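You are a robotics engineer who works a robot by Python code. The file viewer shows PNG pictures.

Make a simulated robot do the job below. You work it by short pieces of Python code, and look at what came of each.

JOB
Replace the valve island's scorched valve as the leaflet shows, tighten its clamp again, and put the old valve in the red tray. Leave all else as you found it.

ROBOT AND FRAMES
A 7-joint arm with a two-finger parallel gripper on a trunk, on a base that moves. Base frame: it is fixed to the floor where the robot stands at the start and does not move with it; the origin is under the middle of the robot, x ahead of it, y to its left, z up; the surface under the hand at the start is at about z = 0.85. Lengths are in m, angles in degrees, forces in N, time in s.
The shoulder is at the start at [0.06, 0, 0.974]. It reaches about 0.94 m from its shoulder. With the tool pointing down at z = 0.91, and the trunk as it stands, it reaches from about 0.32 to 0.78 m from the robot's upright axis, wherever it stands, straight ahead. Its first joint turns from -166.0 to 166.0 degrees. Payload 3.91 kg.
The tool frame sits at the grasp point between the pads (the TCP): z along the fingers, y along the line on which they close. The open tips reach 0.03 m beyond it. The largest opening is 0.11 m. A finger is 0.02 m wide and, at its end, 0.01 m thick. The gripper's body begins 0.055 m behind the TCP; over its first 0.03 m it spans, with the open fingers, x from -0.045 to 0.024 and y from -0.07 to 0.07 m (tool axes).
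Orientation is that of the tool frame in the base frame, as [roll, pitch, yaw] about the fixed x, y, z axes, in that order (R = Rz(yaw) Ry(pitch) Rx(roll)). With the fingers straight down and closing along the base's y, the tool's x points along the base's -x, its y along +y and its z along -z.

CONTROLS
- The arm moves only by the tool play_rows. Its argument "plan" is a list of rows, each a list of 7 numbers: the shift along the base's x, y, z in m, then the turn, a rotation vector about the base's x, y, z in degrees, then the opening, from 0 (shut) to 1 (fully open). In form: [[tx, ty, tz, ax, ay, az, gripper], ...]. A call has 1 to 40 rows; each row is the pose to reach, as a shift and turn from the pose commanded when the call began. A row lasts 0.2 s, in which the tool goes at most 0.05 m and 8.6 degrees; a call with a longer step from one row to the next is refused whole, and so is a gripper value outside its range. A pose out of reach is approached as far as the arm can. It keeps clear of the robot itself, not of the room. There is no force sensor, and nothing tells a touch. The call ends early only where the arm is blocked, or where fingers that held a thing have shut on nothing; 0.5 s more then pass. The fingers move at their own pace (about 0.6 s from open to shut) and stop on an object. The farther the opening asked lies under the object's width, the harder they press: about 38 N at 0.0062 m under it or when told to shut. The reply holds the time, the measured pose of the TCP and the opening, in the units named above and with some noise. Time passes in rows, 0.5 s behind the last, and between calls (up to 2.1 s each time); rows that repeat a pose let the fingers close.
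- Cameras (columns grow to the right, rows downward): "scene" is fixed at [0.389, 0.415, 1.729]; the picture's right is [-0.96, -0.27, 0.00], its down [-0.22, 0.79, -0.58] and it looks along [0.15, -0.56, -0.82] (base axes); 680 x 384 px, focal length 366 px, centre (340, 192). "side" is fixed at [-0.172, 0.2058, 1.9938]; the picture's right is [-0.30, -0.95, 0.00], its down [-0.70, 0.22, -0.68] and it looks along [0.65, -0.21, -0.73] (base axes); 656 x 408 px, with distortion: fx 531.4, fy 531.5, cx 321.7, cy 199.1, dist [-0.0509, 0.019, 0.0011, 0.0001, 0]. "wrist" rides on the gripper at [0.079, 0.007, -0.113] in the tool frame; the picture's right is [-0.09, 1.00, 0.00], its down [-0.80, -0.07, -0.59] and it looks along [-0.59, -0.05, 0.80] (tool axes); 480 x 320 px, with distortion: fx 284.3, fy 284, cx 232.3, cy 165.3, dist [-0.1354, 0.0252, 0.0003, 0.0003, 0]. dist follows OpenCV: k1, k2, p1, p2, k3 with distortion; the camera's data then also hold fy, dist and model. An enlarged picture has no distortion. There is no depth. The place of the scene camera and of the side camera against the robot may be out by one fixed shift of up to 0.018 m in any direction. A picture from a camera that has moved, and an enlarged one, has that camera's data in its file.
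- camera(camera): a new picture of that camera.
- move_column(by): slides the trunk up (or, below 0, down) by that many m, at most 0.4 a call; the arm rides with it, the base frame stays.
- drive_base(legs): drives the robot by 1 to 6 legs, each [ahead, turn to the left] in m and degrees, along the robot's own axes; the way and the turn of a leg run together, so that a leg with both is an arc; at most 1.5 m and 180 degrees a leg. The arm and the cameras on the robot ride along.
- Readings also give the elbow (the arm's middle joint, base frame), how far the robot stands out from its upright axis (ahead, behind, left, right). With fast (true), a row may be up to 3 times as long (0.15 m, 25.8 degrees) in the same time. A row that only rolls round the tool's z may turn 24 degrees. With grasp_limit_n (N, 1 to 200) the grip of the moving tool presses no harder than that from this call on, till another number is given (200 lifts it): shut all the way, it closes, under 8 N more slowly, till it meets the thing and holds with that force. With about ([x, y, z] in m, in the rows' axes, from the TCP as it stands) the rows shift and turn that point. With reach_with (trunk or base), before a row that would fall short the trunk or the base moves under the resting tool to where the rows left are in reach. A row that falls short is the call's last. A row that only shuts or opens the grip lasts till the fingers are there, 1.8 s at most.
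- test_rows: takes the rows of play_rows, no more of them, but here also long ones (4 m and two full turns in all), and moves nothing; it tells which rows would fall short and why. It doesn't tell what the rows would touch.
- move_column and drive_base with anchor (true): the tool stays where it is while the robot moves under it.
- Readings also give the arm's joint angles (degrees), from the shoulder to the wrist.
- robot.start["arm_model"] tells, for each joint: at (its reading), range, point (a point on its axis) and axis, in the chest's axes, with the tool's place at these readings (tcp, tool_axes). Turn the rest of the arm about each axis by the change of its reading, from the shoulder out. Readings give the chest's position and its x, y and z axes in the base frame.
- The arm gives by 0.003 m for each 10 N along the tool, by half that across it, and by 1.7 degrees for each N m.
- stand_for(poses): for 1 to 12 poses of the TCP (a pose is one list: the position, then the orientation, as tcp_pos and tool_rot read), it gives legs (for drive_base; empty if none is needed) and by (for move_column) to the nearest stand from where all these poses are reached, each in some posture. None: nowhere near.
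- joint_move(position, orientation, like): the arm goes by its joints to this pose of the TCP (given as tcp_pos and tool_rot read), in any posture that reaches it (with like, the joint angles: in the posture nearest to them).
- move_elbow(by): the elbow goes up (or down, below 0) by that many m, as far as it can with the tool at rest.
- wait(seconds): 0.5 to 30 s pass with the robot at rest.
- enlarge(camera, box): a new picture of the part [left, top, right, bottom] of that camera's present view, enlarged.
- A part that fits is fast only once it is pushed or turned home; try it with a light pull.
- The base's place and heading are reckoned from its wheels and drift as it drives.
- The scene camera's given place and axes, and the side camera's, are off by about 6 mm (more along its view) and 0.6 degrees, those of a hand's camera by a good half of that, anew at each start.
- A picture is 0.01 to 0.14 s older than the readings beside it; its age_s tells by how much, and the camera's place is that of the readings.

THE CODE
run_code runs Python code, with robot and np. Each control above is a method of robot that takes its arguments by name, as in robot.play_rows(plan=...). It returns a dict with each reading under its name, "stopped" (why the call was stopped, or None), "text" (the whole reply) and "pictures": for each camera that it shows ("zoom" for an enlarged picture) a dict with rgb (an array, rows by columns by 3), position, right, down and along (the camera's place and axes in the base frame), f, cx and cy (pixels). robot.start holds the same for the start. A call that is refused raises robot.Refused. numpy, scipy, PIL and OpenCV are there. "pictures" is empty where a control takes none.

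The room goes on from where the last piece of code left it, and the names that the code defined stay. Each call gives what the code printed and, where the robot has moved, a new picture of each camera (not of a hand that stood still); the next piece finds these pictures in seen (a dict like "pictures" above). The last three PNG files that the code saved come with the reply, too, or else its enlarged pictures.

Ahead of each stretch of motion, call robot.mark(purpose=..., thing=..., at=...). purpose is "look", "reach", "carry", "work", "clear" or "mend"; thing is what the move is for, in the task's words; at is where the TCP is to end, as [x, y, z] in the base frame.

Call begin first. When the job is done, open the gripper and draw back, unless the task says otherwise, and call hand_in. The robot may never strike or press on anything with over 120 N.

Request:
begin()

```text
The code runs in /workdir/runs/start0.
time: 0.0
tcp_pos: [0.4108, 0.0612, 1.046]
tool_rot: [180.0, 0.1, -179.9]
opening: 0.1102
joint angles: [-5.0, -2.6, 4.6, 116.1, 0.2, 66.5, 9.6]
elbow: [0.08, 0.0055, 1.3572]
trunk travel left (down, up): [-0.419, 0.191]
robot x, y, heading: [0.0009, -0.0013, 0.2]
stands out: [0.458, 0.25, 0.258, 0.258]
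chest position: [0.0014, -0.0004, 0.9734]
chest axes: [[1.0, 0.0, 0.0], [0.0, 1.0, -0.0001], [0.0, 0.0001, 1.0]]
at 0 s; pictures: scene, wrist, side
```

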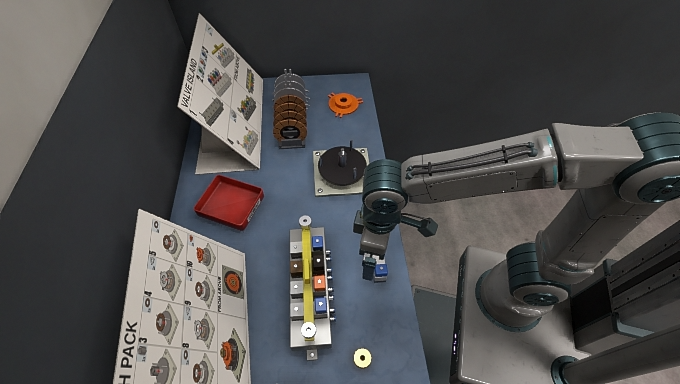

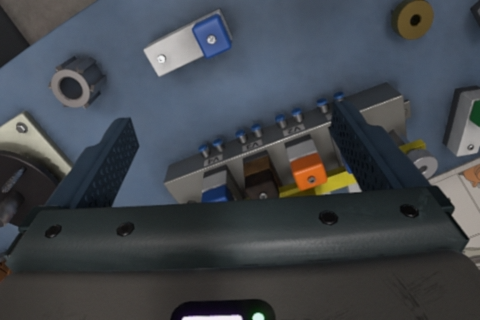

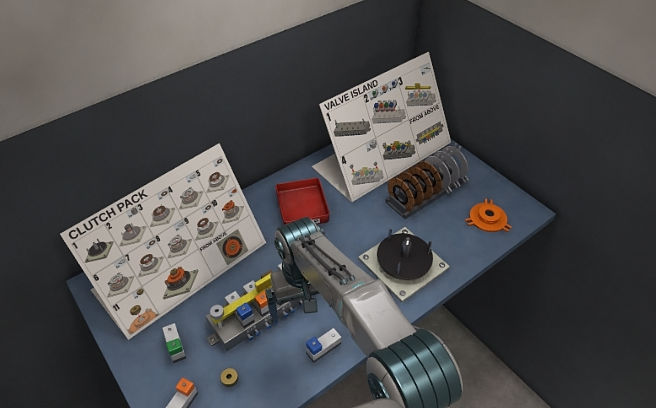

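```python
from PIL import Image
import cv2
def save(p,name):
    Image.fromarray(p['rgb'] if isinstance(p,dict) else p).save(name)
r=robot.enlarge(camera='side',box=[310,45,460,205]); print(r['text']); z1=r['pictures']['zoom']; save(z1,'a.png')
r=robot.enlarge(camera='scene',box=[270,205,350,365]); z2=r['pictures']['zoom']; save(z2,'b.png')
r=robot.enlarge(camera='side',box=[150,260,350,408]); z3=r['pictures']['zoom']; save(z3,'c.png')
print({k:v for k,v in z1.items() if k!='rgb'}, z1['rgb'].shape)
print(robot.start['arm_model'])
```

```text
2.55 times; it has an f, cx and cy of its own
{'position': array([-0.172 ,  0.2058,  1.9938]), 'right': array([-0.3041, -0.9526,  0.    ]), 'down': array([-0.7   ,  0.2235, -0.6782]), 'along': array([ 0.6461, -0.2063, -0.7348]), 'f': 1355.5, 'cx': 165.2, 'cy': 396.4, 'age_s': 0.07} (412, 656, 3)
{'at': [-5.01, -2.62, 4.64, 116.14, 0.23, 66.47, 9.56], 'range': [[-164.0, 164.0], [-84.0, 118.0], [-147.0, 147.0], [2.0, 147.0], [-164.0, 164.0], [-115.0, 115.0], [-172.0, 172.0]], 'point': [[0.06, -0.0001, -0.1599], [0.06, -0.0001, 0.0001], [0.0548, -0.0006, 0.1139], [0.0799, 0.0047, 0.3814], [0.196, 0.0244, 0.3713], [0.4112, 0.0606, 0.2763], [0.4112, 0.0606, 0.2063]], 'axis': [[0.0, 0.0001, -1.0], [-0.0874, 0.9962, 0.0001], [-0.0456, -0.0041, 0.999], [-0.1676, 0.9858, -0.0036], [0.9042, 0.1523, -0.3991], [-0.166, 0.9861, 0.0001], [0.0001, 0.0001, -1.0]], 'slides': [False, False, False, False, False, False, False], 'tcp': [0.4112, 0.0606, 0.0713], 'tool_axes': [[-1.0, 0.0, -0.0001], [0.0, 1.0, 0.0001], [0.0001, 0.0001, -1.0]]}
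at 0 s; pictures: a.png, b.png, c.png
```

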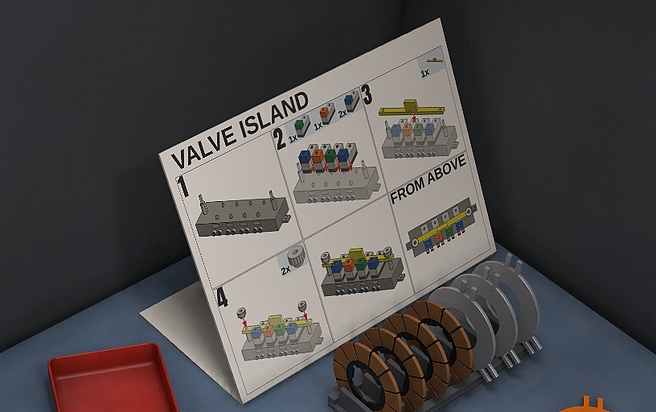

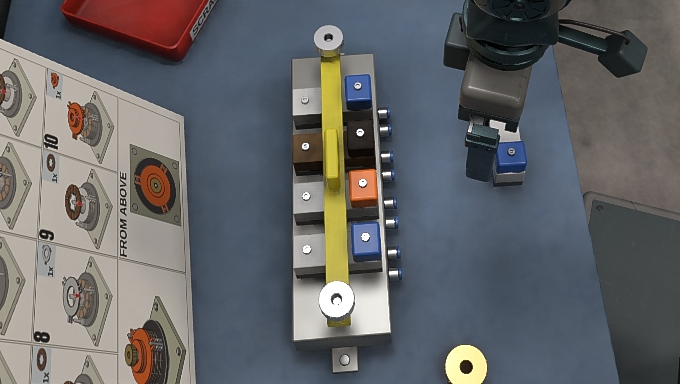

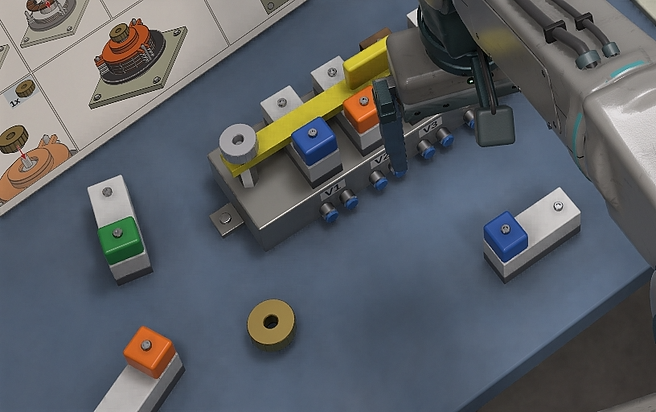

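```python
def zoom(cam,box,name,up=1.6):
    r=robot.enlarge(camera=cam,box=box); z=r['pictures']['zoom']
    im=cv2.resize(z['rgb'],None,fx=up,fy=up,interpolation=cv2.INTER_CUBIC) if up!=1 else z['rgb']
    save(im,name); print(r['text'])
    return z
zoom('side',[358,65,440,128],'a.png',2)
zoom('side',[378,113,448,165],'b.png',2)
zoom('side',[330,110,395,195],'c.png',2);
```

```text
6.45 times; it has an f, cx and cy of its own
7.86 times; it has an f, cx and cy of its own
4.83 times; it has an f, cx and cy of its own
at 0 s; pictures: a.png, b.png, c.png
```

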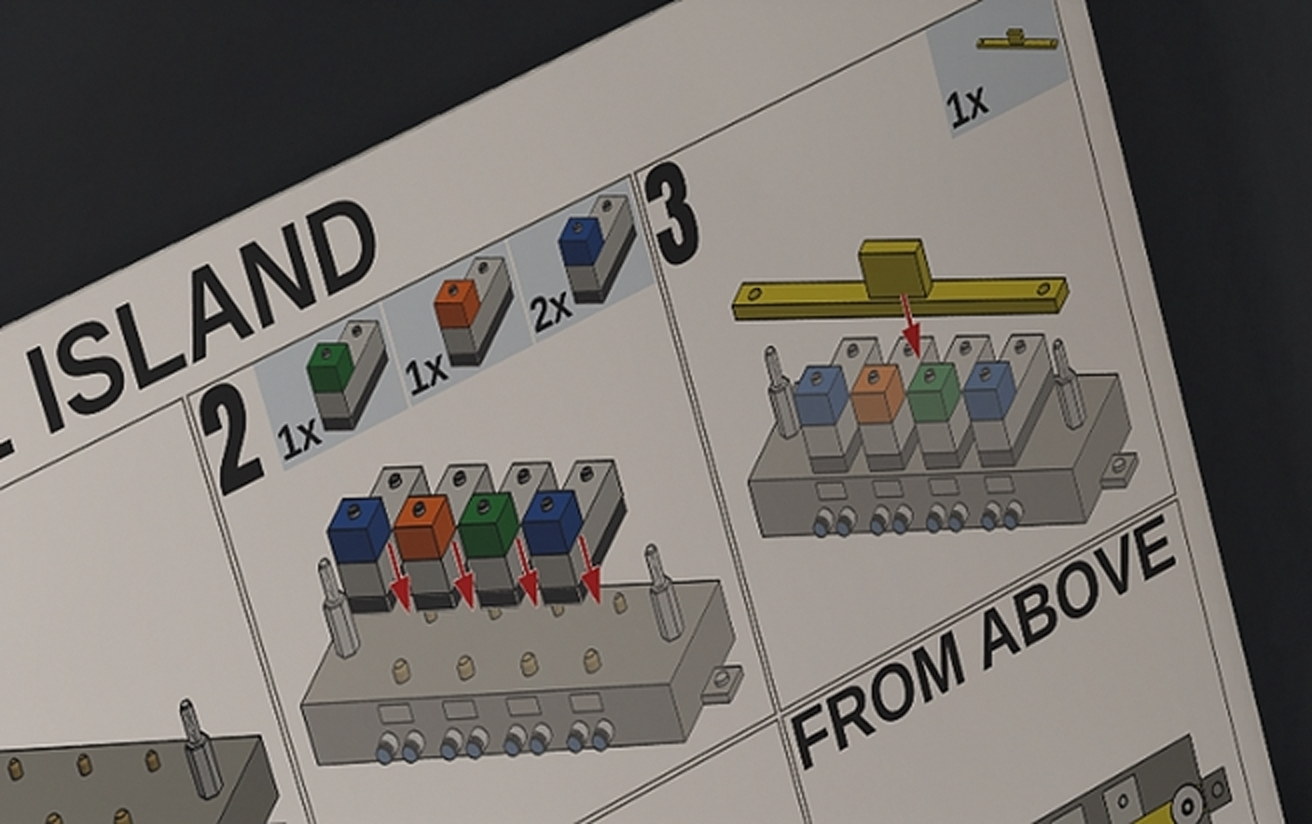

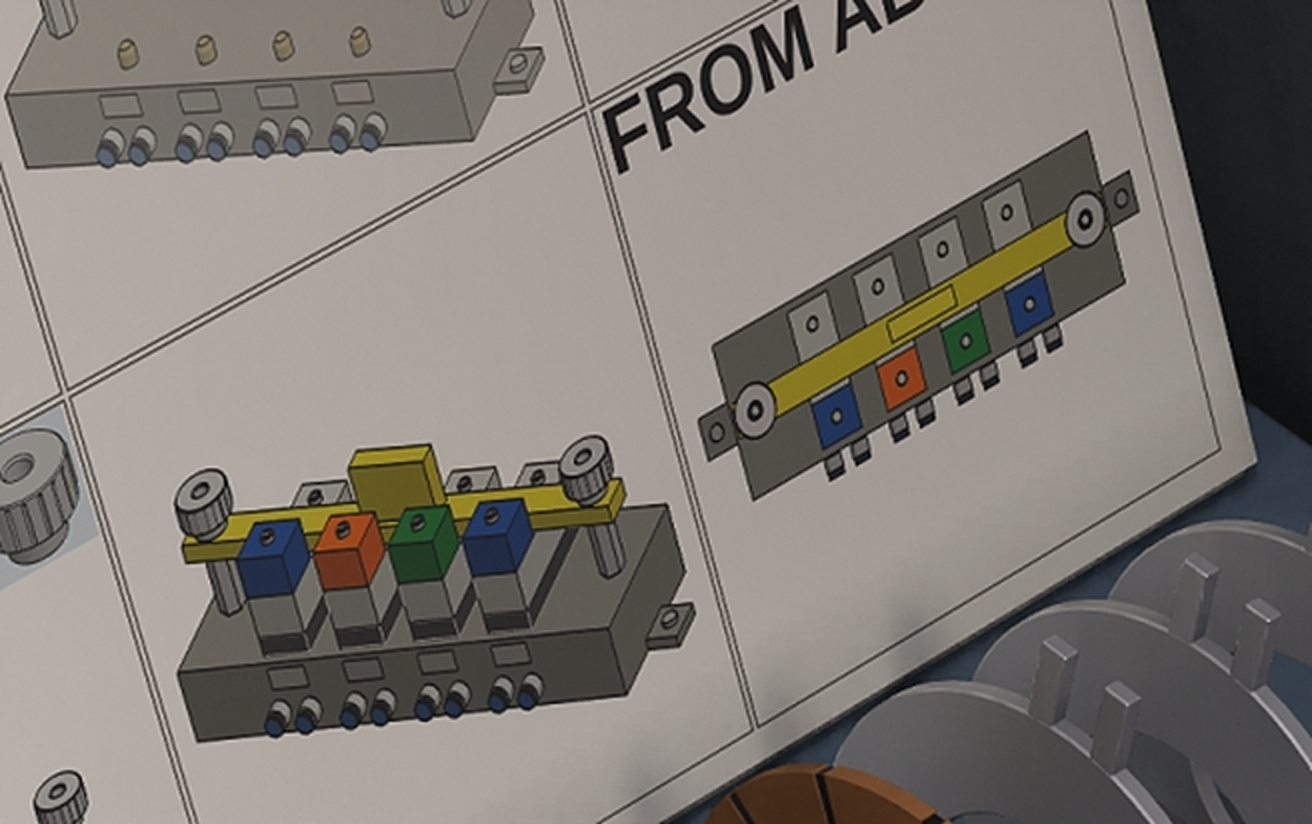

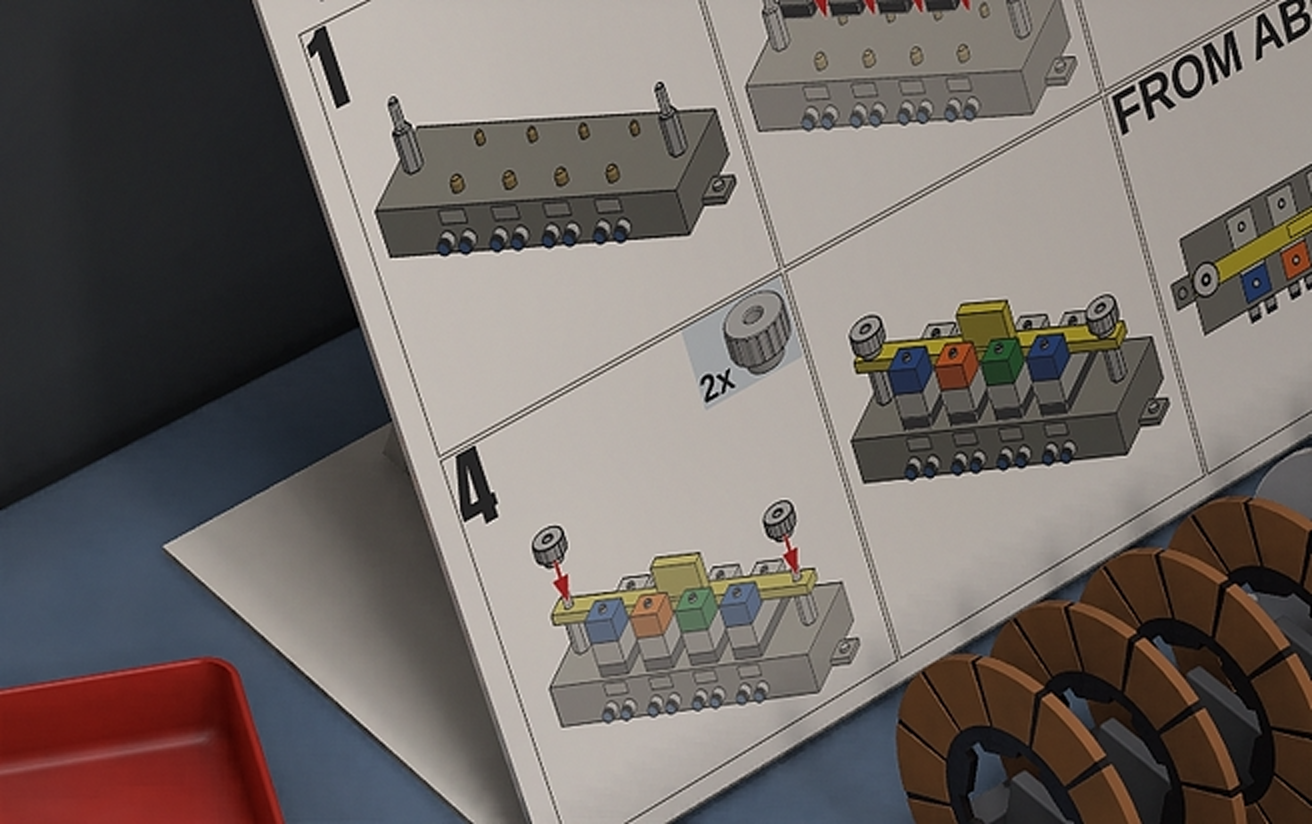

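```python
Z={}
Z['sc_a']=zoom('scene',[275,208,345,272],'a.png',2)
Z['sc_b']=zoom('scene',[275,258,345,322],'b.png',2)
Z['sc_c']=zoom('scene',[275,305,345,369],'c.png',2)
for k in Z: print({a:b for a,b in Z[k].items() if a!='rgb'})
for k in robot.start['pictures']: print(k,{a:b for a,b in robot.start['pictures'][k].items() if a!='rgb'})
```

```text
6.00 times; it has an f, cx and cy of its own
6.00 times; it has an f, cx and cy of its own
6.00 times; it has an f, cx and cy of its own
{'position': array([0.389, 0.415, 1.729]), 'right': array([-0.9642, -0.2651,  0.    ]), 'down': array([-0.2168,  0.7884, -0.5757]), 'along': array([ 0.1526, -0.5551, -0.8177]), 'f': 2193.4, 'cx': 520.0, 'cy': -96.0, 'age_s': 0.093}
{'position': array([0.389, 0.415, 1.729]), 'right': array([-0.9642, -0.2651,  0.    ]), 'down': array([-0.2168,  0.7884, -0.5757]), 'along': array([ 0.1526, -0.5551, -0.8177]), 'f': 2193.4, 'cx': 520.0, 'cy': -396.0, 'age_s': 0.093}
{'position': array([0.389, 0.415, 1.729]), 'right': array([-0.9642, -0.2651,  0.    ]), 'down': array([-0.2168,  0.7884, -0.5757]), 'along': array([ 0.1526, -0.5551, -0.8177]), 'f': 2193.4, 'cx': 520.0, 'cy': -678.0, 'age_s': 0.093}
scene {'position': array([0.389, 0.415, 1.729]), 'right': array([-0.9642, -0.2651,  0.    ]), 'down': array([-0.2168,  0.7884, -0.5757]), 'along': array([ 0.1526, -0.5551, -0.8177]), 'f': 365.6, 'cx': 340.0, 'cy': 192.0, 'age_s': 0.093}
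wrist {'position': array([0.3324, 0.0669, 1.158 ]), 'right': array([ 8.730e-02,  9.962e-01, -8.000e-04]), 'down': array([ 0.8003, -0.0696,  0.5956]), 'along': array([ 0.5932, -0.0527, -0.8033]), 'f': 284.3, 'cx': 232.3, 'cy': 165.3, 'fy': 284.0, 'dist': array([-0.1354,  0.0252,  0.0003,  0.0003,  0.    ]), 'model': 'radial', 'age_s': 0.033}
side {'position': array([-0.172 ,  0.2058,  1.9938]), 'right': array([-0.3041, -0.9526,  0.    ]), 'down': array([-0.7   ,  0.2235, -0.6782]), 'along': array([ 0.6461, -0.2063, -0.7348]), 'f': 531.4, 'cx': 321.7, 'cy': 199.1, 'fy': 531.5, 'dist': array([-0.0509,  0.019 ,  0.0011,  0.0001,  0.    ]), 'model': 'radial', 'age_s': 0.07}
at 0 s; pictures: a.png, b.png, c.png
```

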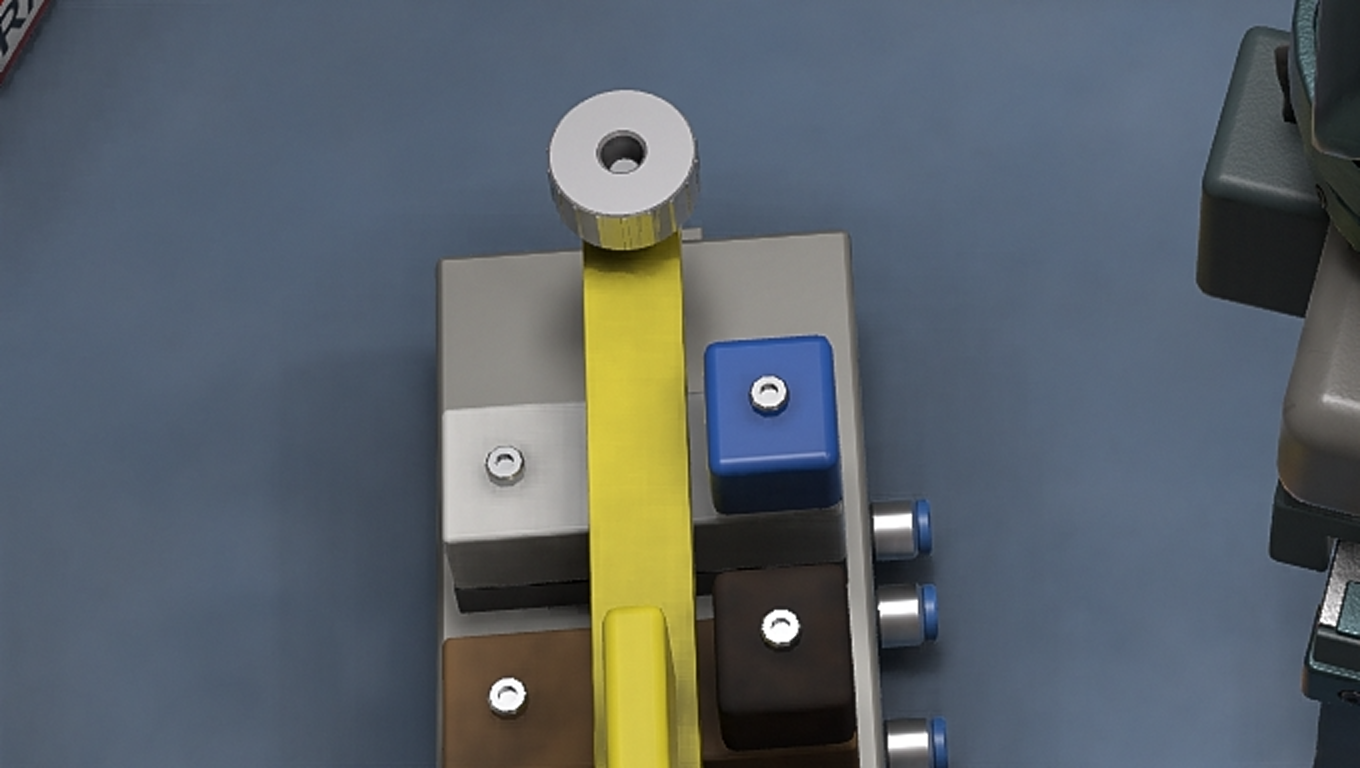

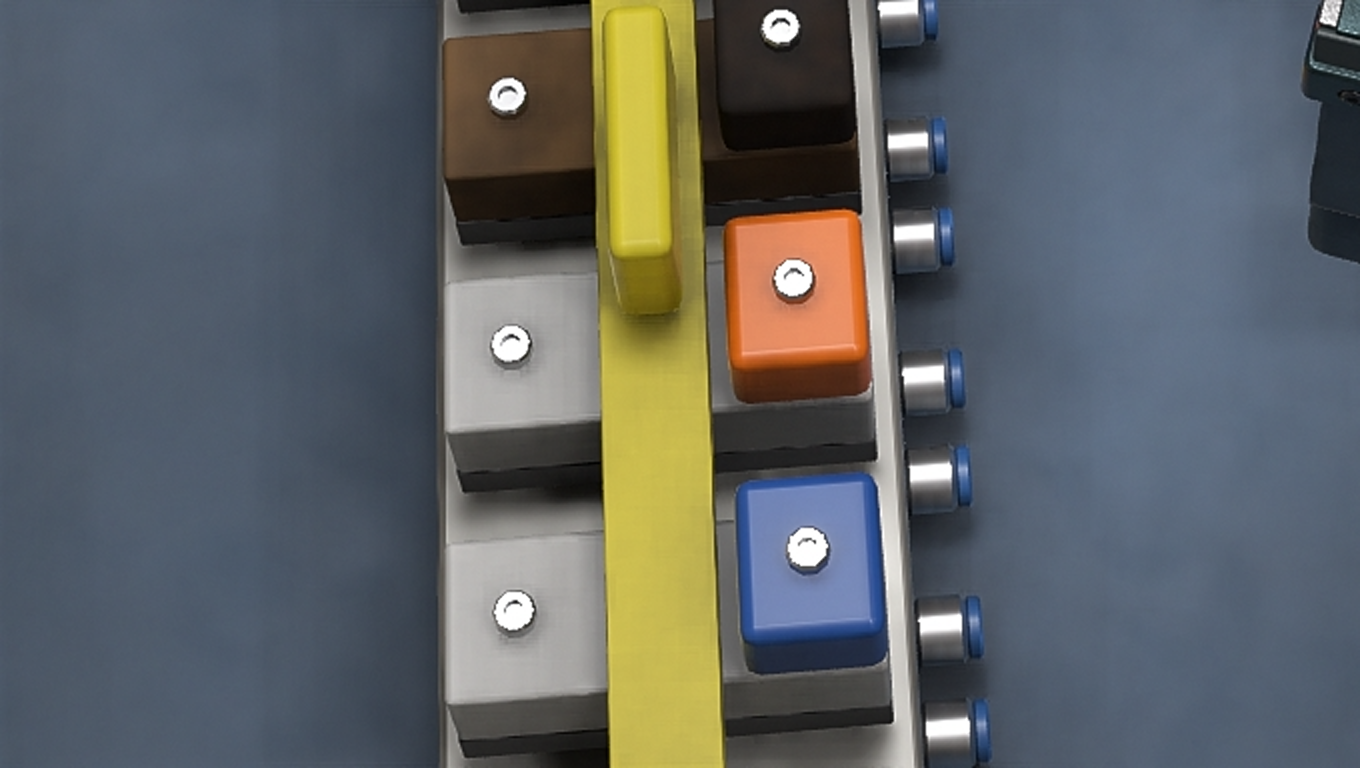

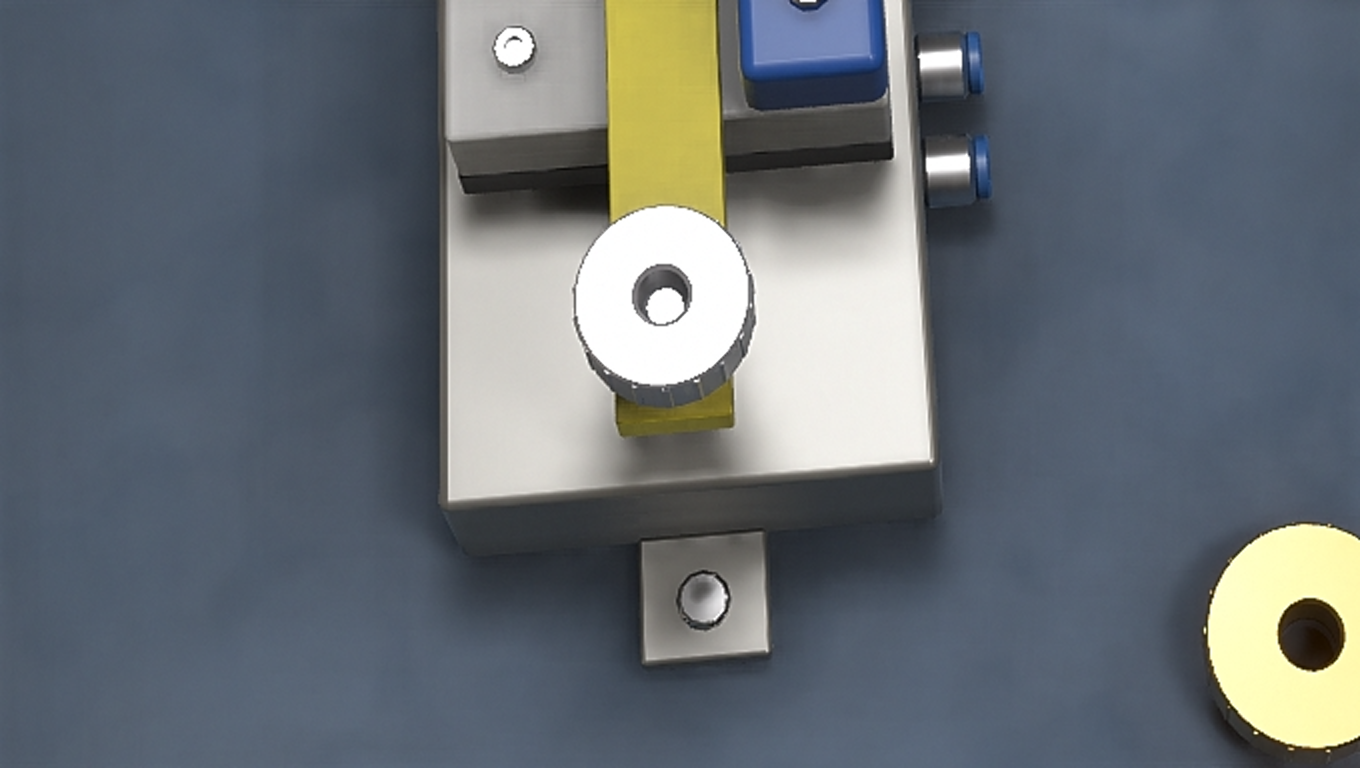

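```python
Z['si_a']=zoom('side',[195,280,295,348],'a.png',2)
Z['si_b']=zoom('side',[150,315,250,383],'b.png',2)
Z['w0']=zoom('wrist',[0,0,480,320],'c.png',3)
for k in ['si_a','si_b','w0']: print({a:b for a,b in Z[k].items() if a!='rgb'})
```

```text
5.99 times; it has an f, cx and cy of its own
5.93 times; it has an f, cx and cy of its own
0.86 times; it has an f, cx and cy of its own
{'position': array([-0.172 ,  0.2058,  1.9938]), 'right': array([-0.3041, -0.9526,  0.    ]), 'down': array([-0.7   ,  0.2235, -0.6782]), 'along': array([ 0.6461, -0.2063, -0.7348]), 'f': 3183.4, 'cx': 789.9, 'cy': -485.2, 'age_s': 0.07}
{'position': array([-0.172 ,  0.2058,  1.9938]), 'right': array([-0.3041, -0.9526,  0.    ]), 'down': array([-0.7   ,  0.2235, -0.6782]), 'along': array([ 0.6461, -0.2063, -0.7348]), 'f': 3152.3, 'cx': 1055.8, 'cy': -689.3, 'age_s': 0.07}
{'position': array([0.3324, 0.0669, 1.158 ]), 'right': array([ 8.730e-02,  9.962e-01, -8.000e-04]), 'down': array([ 0.8003, -0.0696,  0.5956]), 'along': array([ 0.5932, -0.0527, -0.8033]), 'f': 243.1, 'cx': 231.2, 'cy': 165.8, 'age_s': 0.033}
at 0 s; pictures: a.png, b.png, c.png
```

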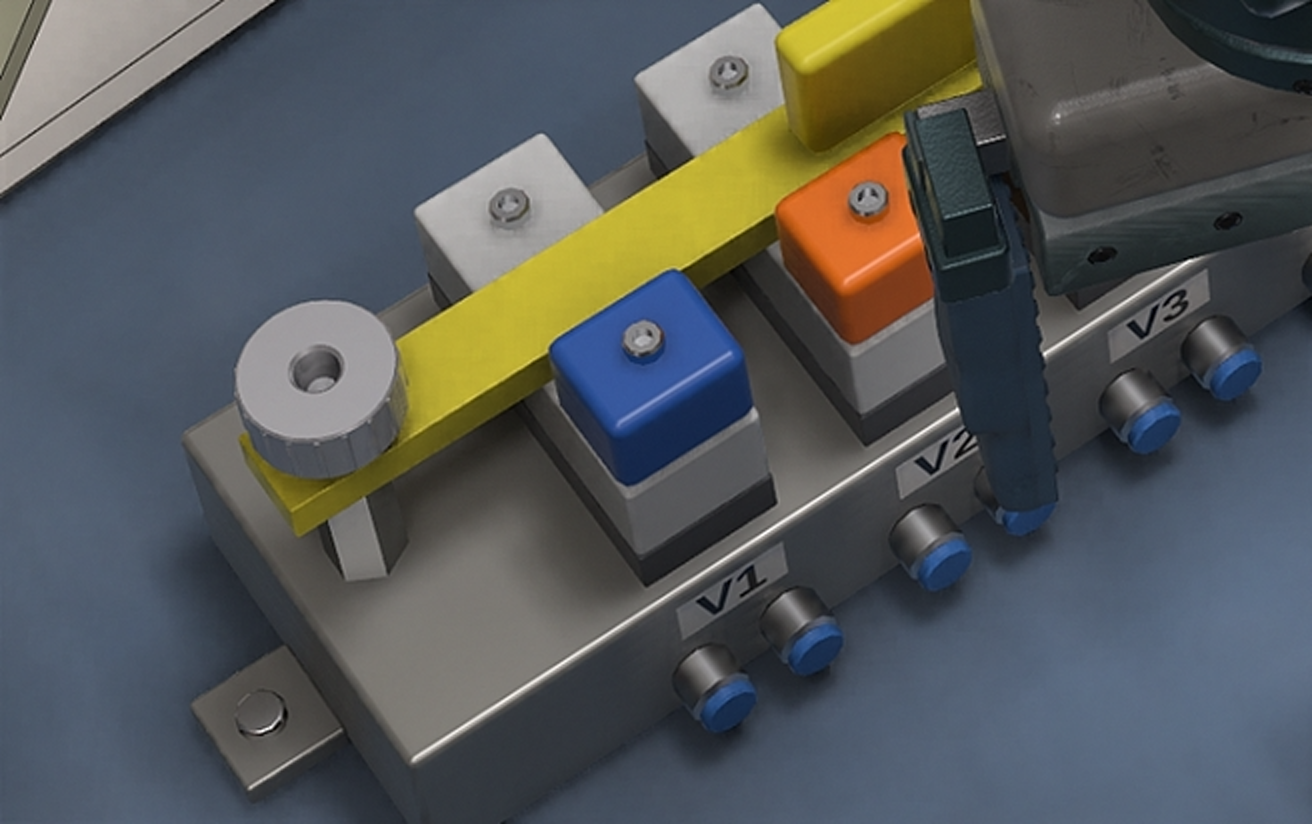

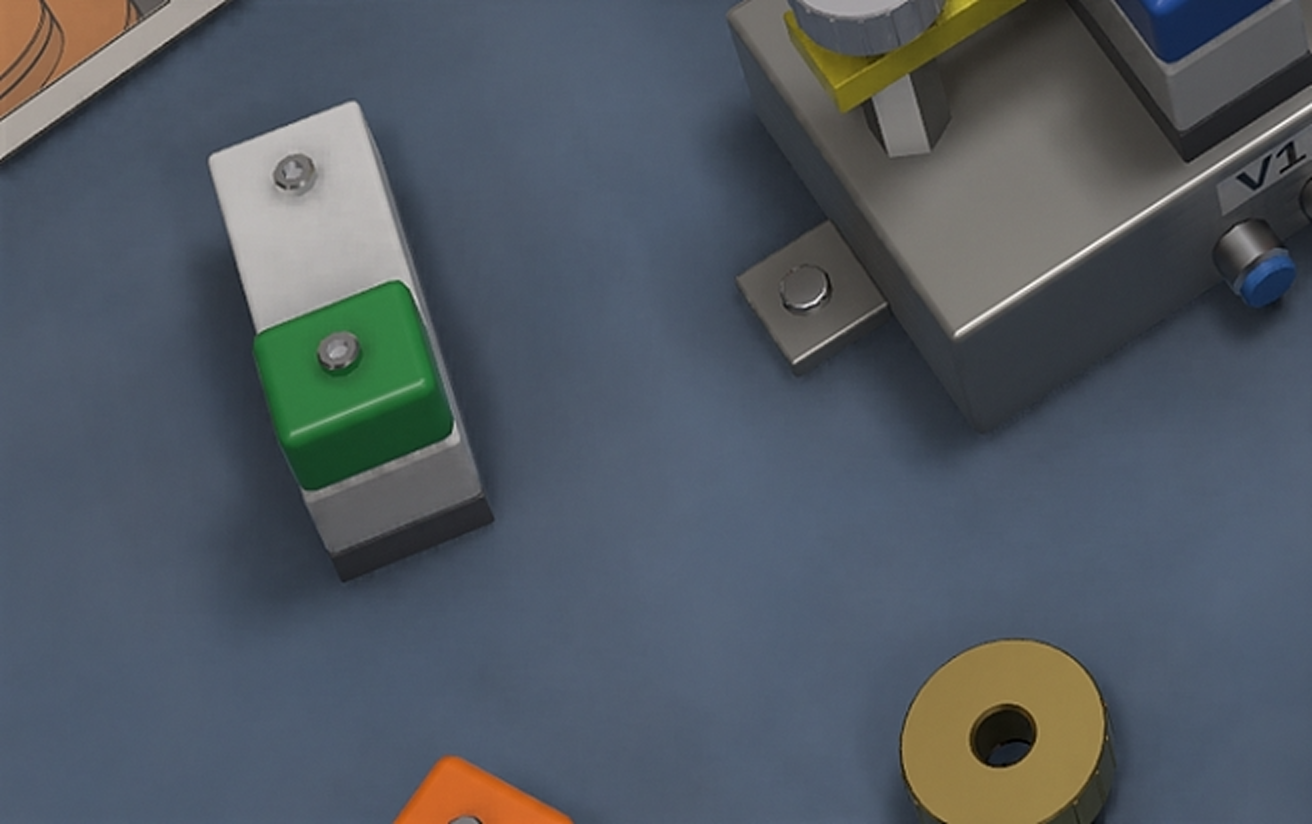

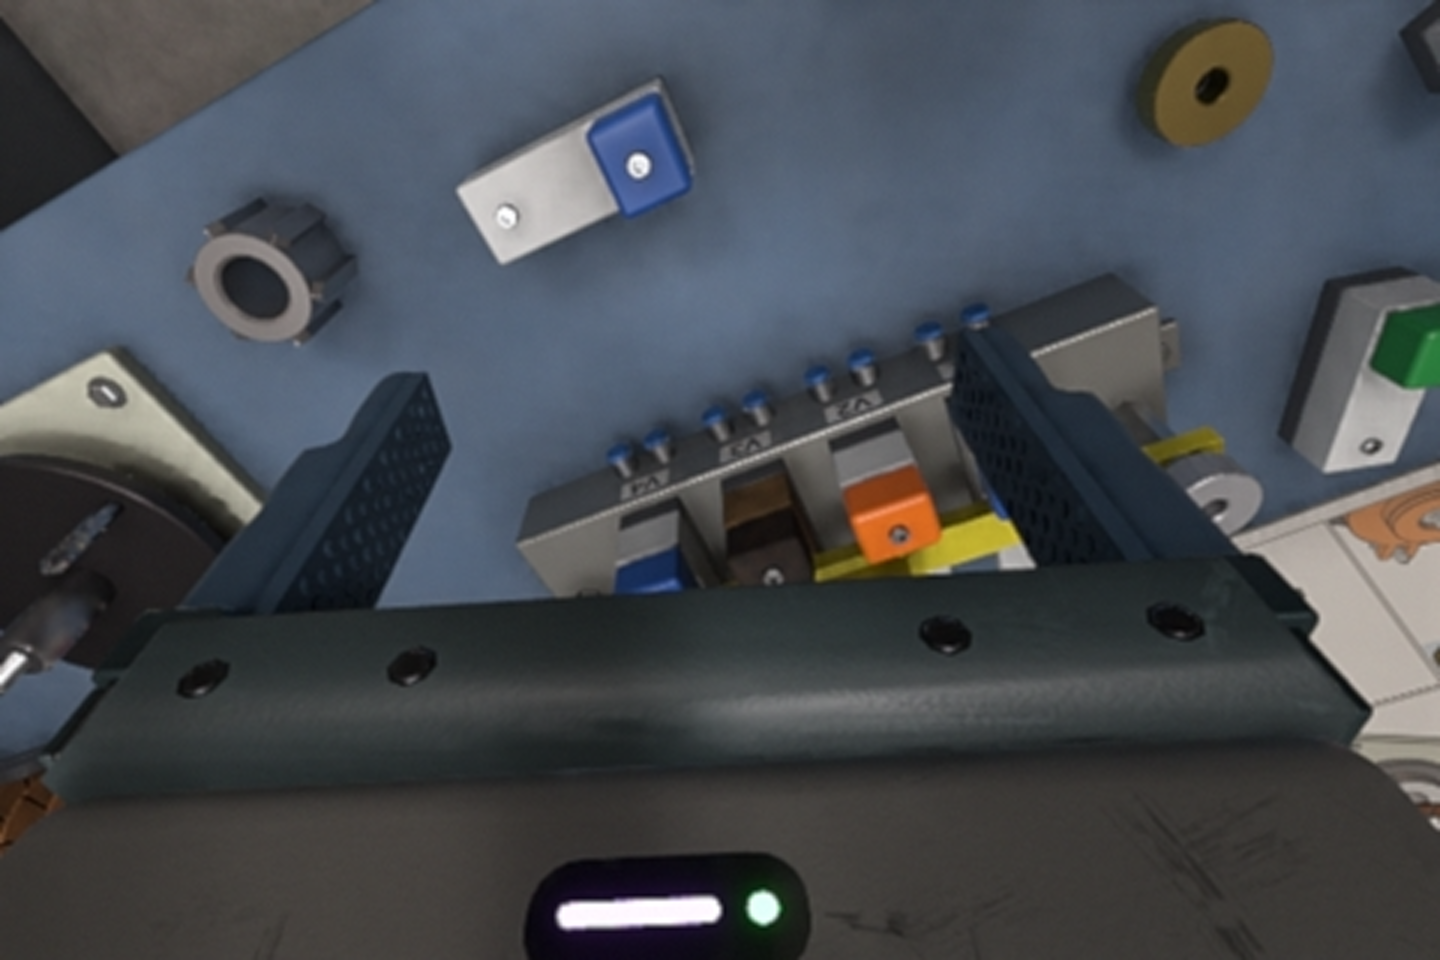

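```python
Z['w0_a']=zoom('wrist',[120,0,270,100],'a.png',2.5)
Z['w0_b']=zoom('wrist',[330,0,480,100],'b.png',2.5)
Z['w0_c']=zoom('wrist',[330,85,480,185],'c.png',2.5)
```

```text
2.86 times; it has an f, cx and cy of its own
2.52 times; it has an f, cx and cy of its own
2.66 times; it has an f, cx and cy of its own
at 0 s; pictures: a.png, b.png, c.png
```

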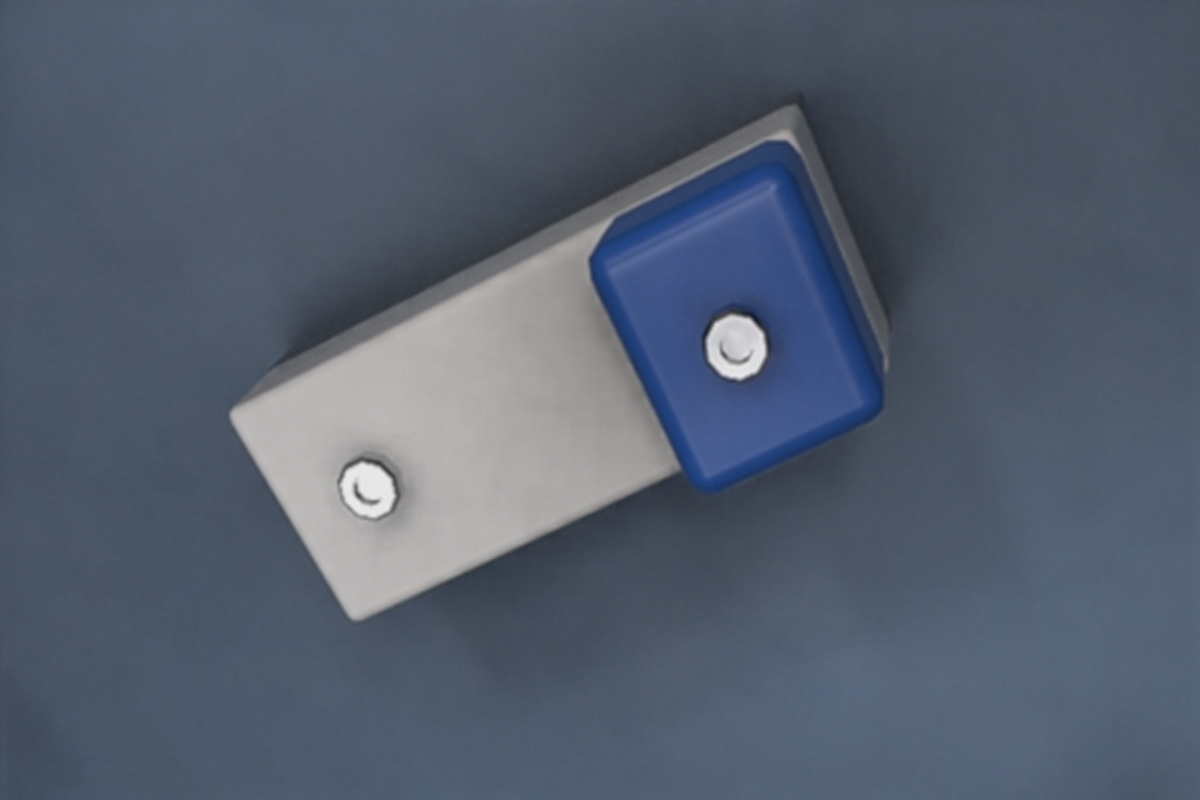

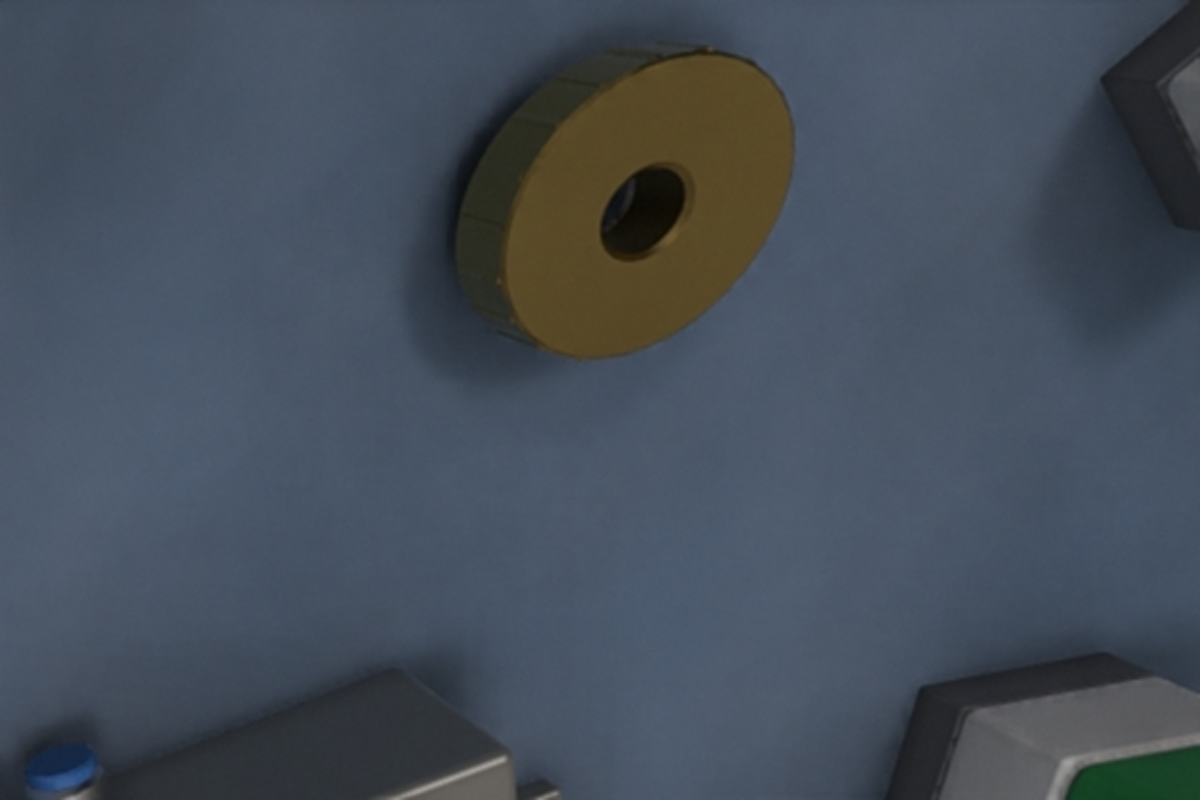

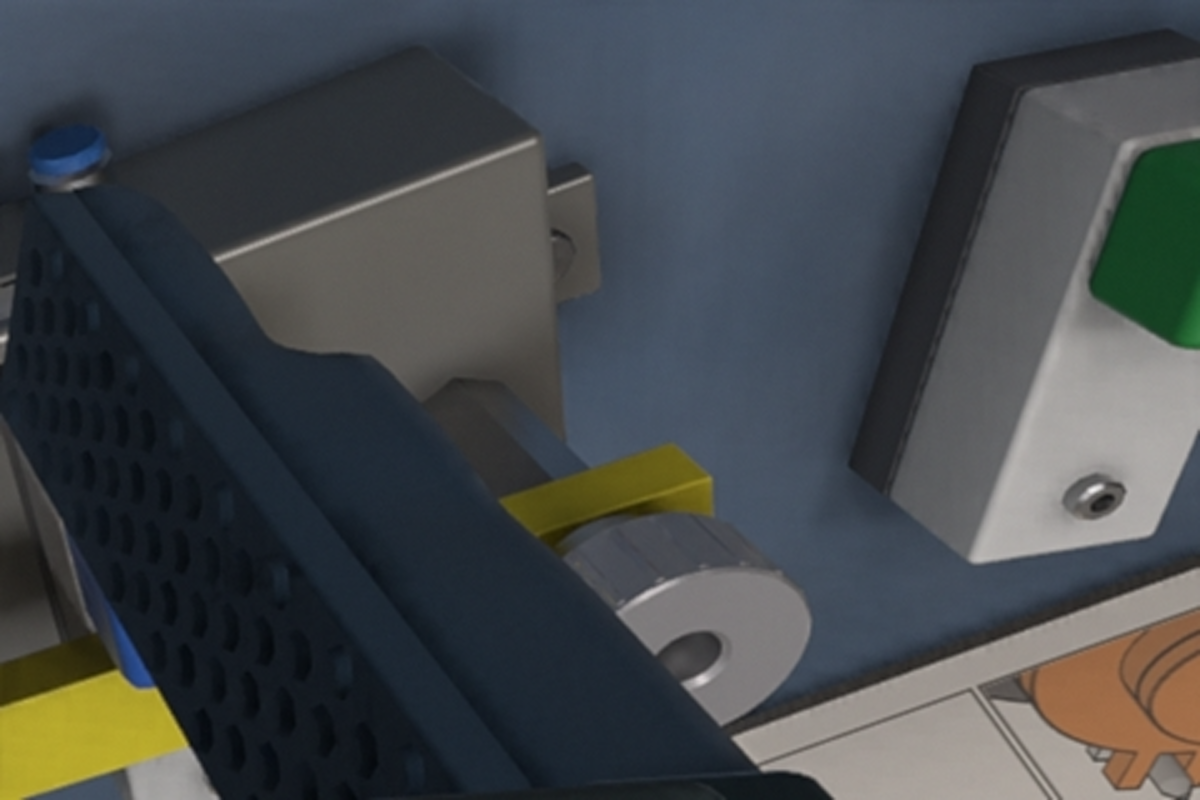

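```python
Z['w0_d']=zoom('wrist',[160,100,340,220],'a.png',2.5)
Z['si_c']=zoom('side',[260,305,360,373],'b.png',2)
Z['sc_d']=zoom('scene',[335,235,405,299],'c.png',2)
```

```text
2.60 times; it has an f, cx and cy of its own
5.99 times; it has an f, cx and cy of its own
6.00 times; it has an f, cx and cy of its own
at 0 s; pictures: a.png, b.png, c.png
```

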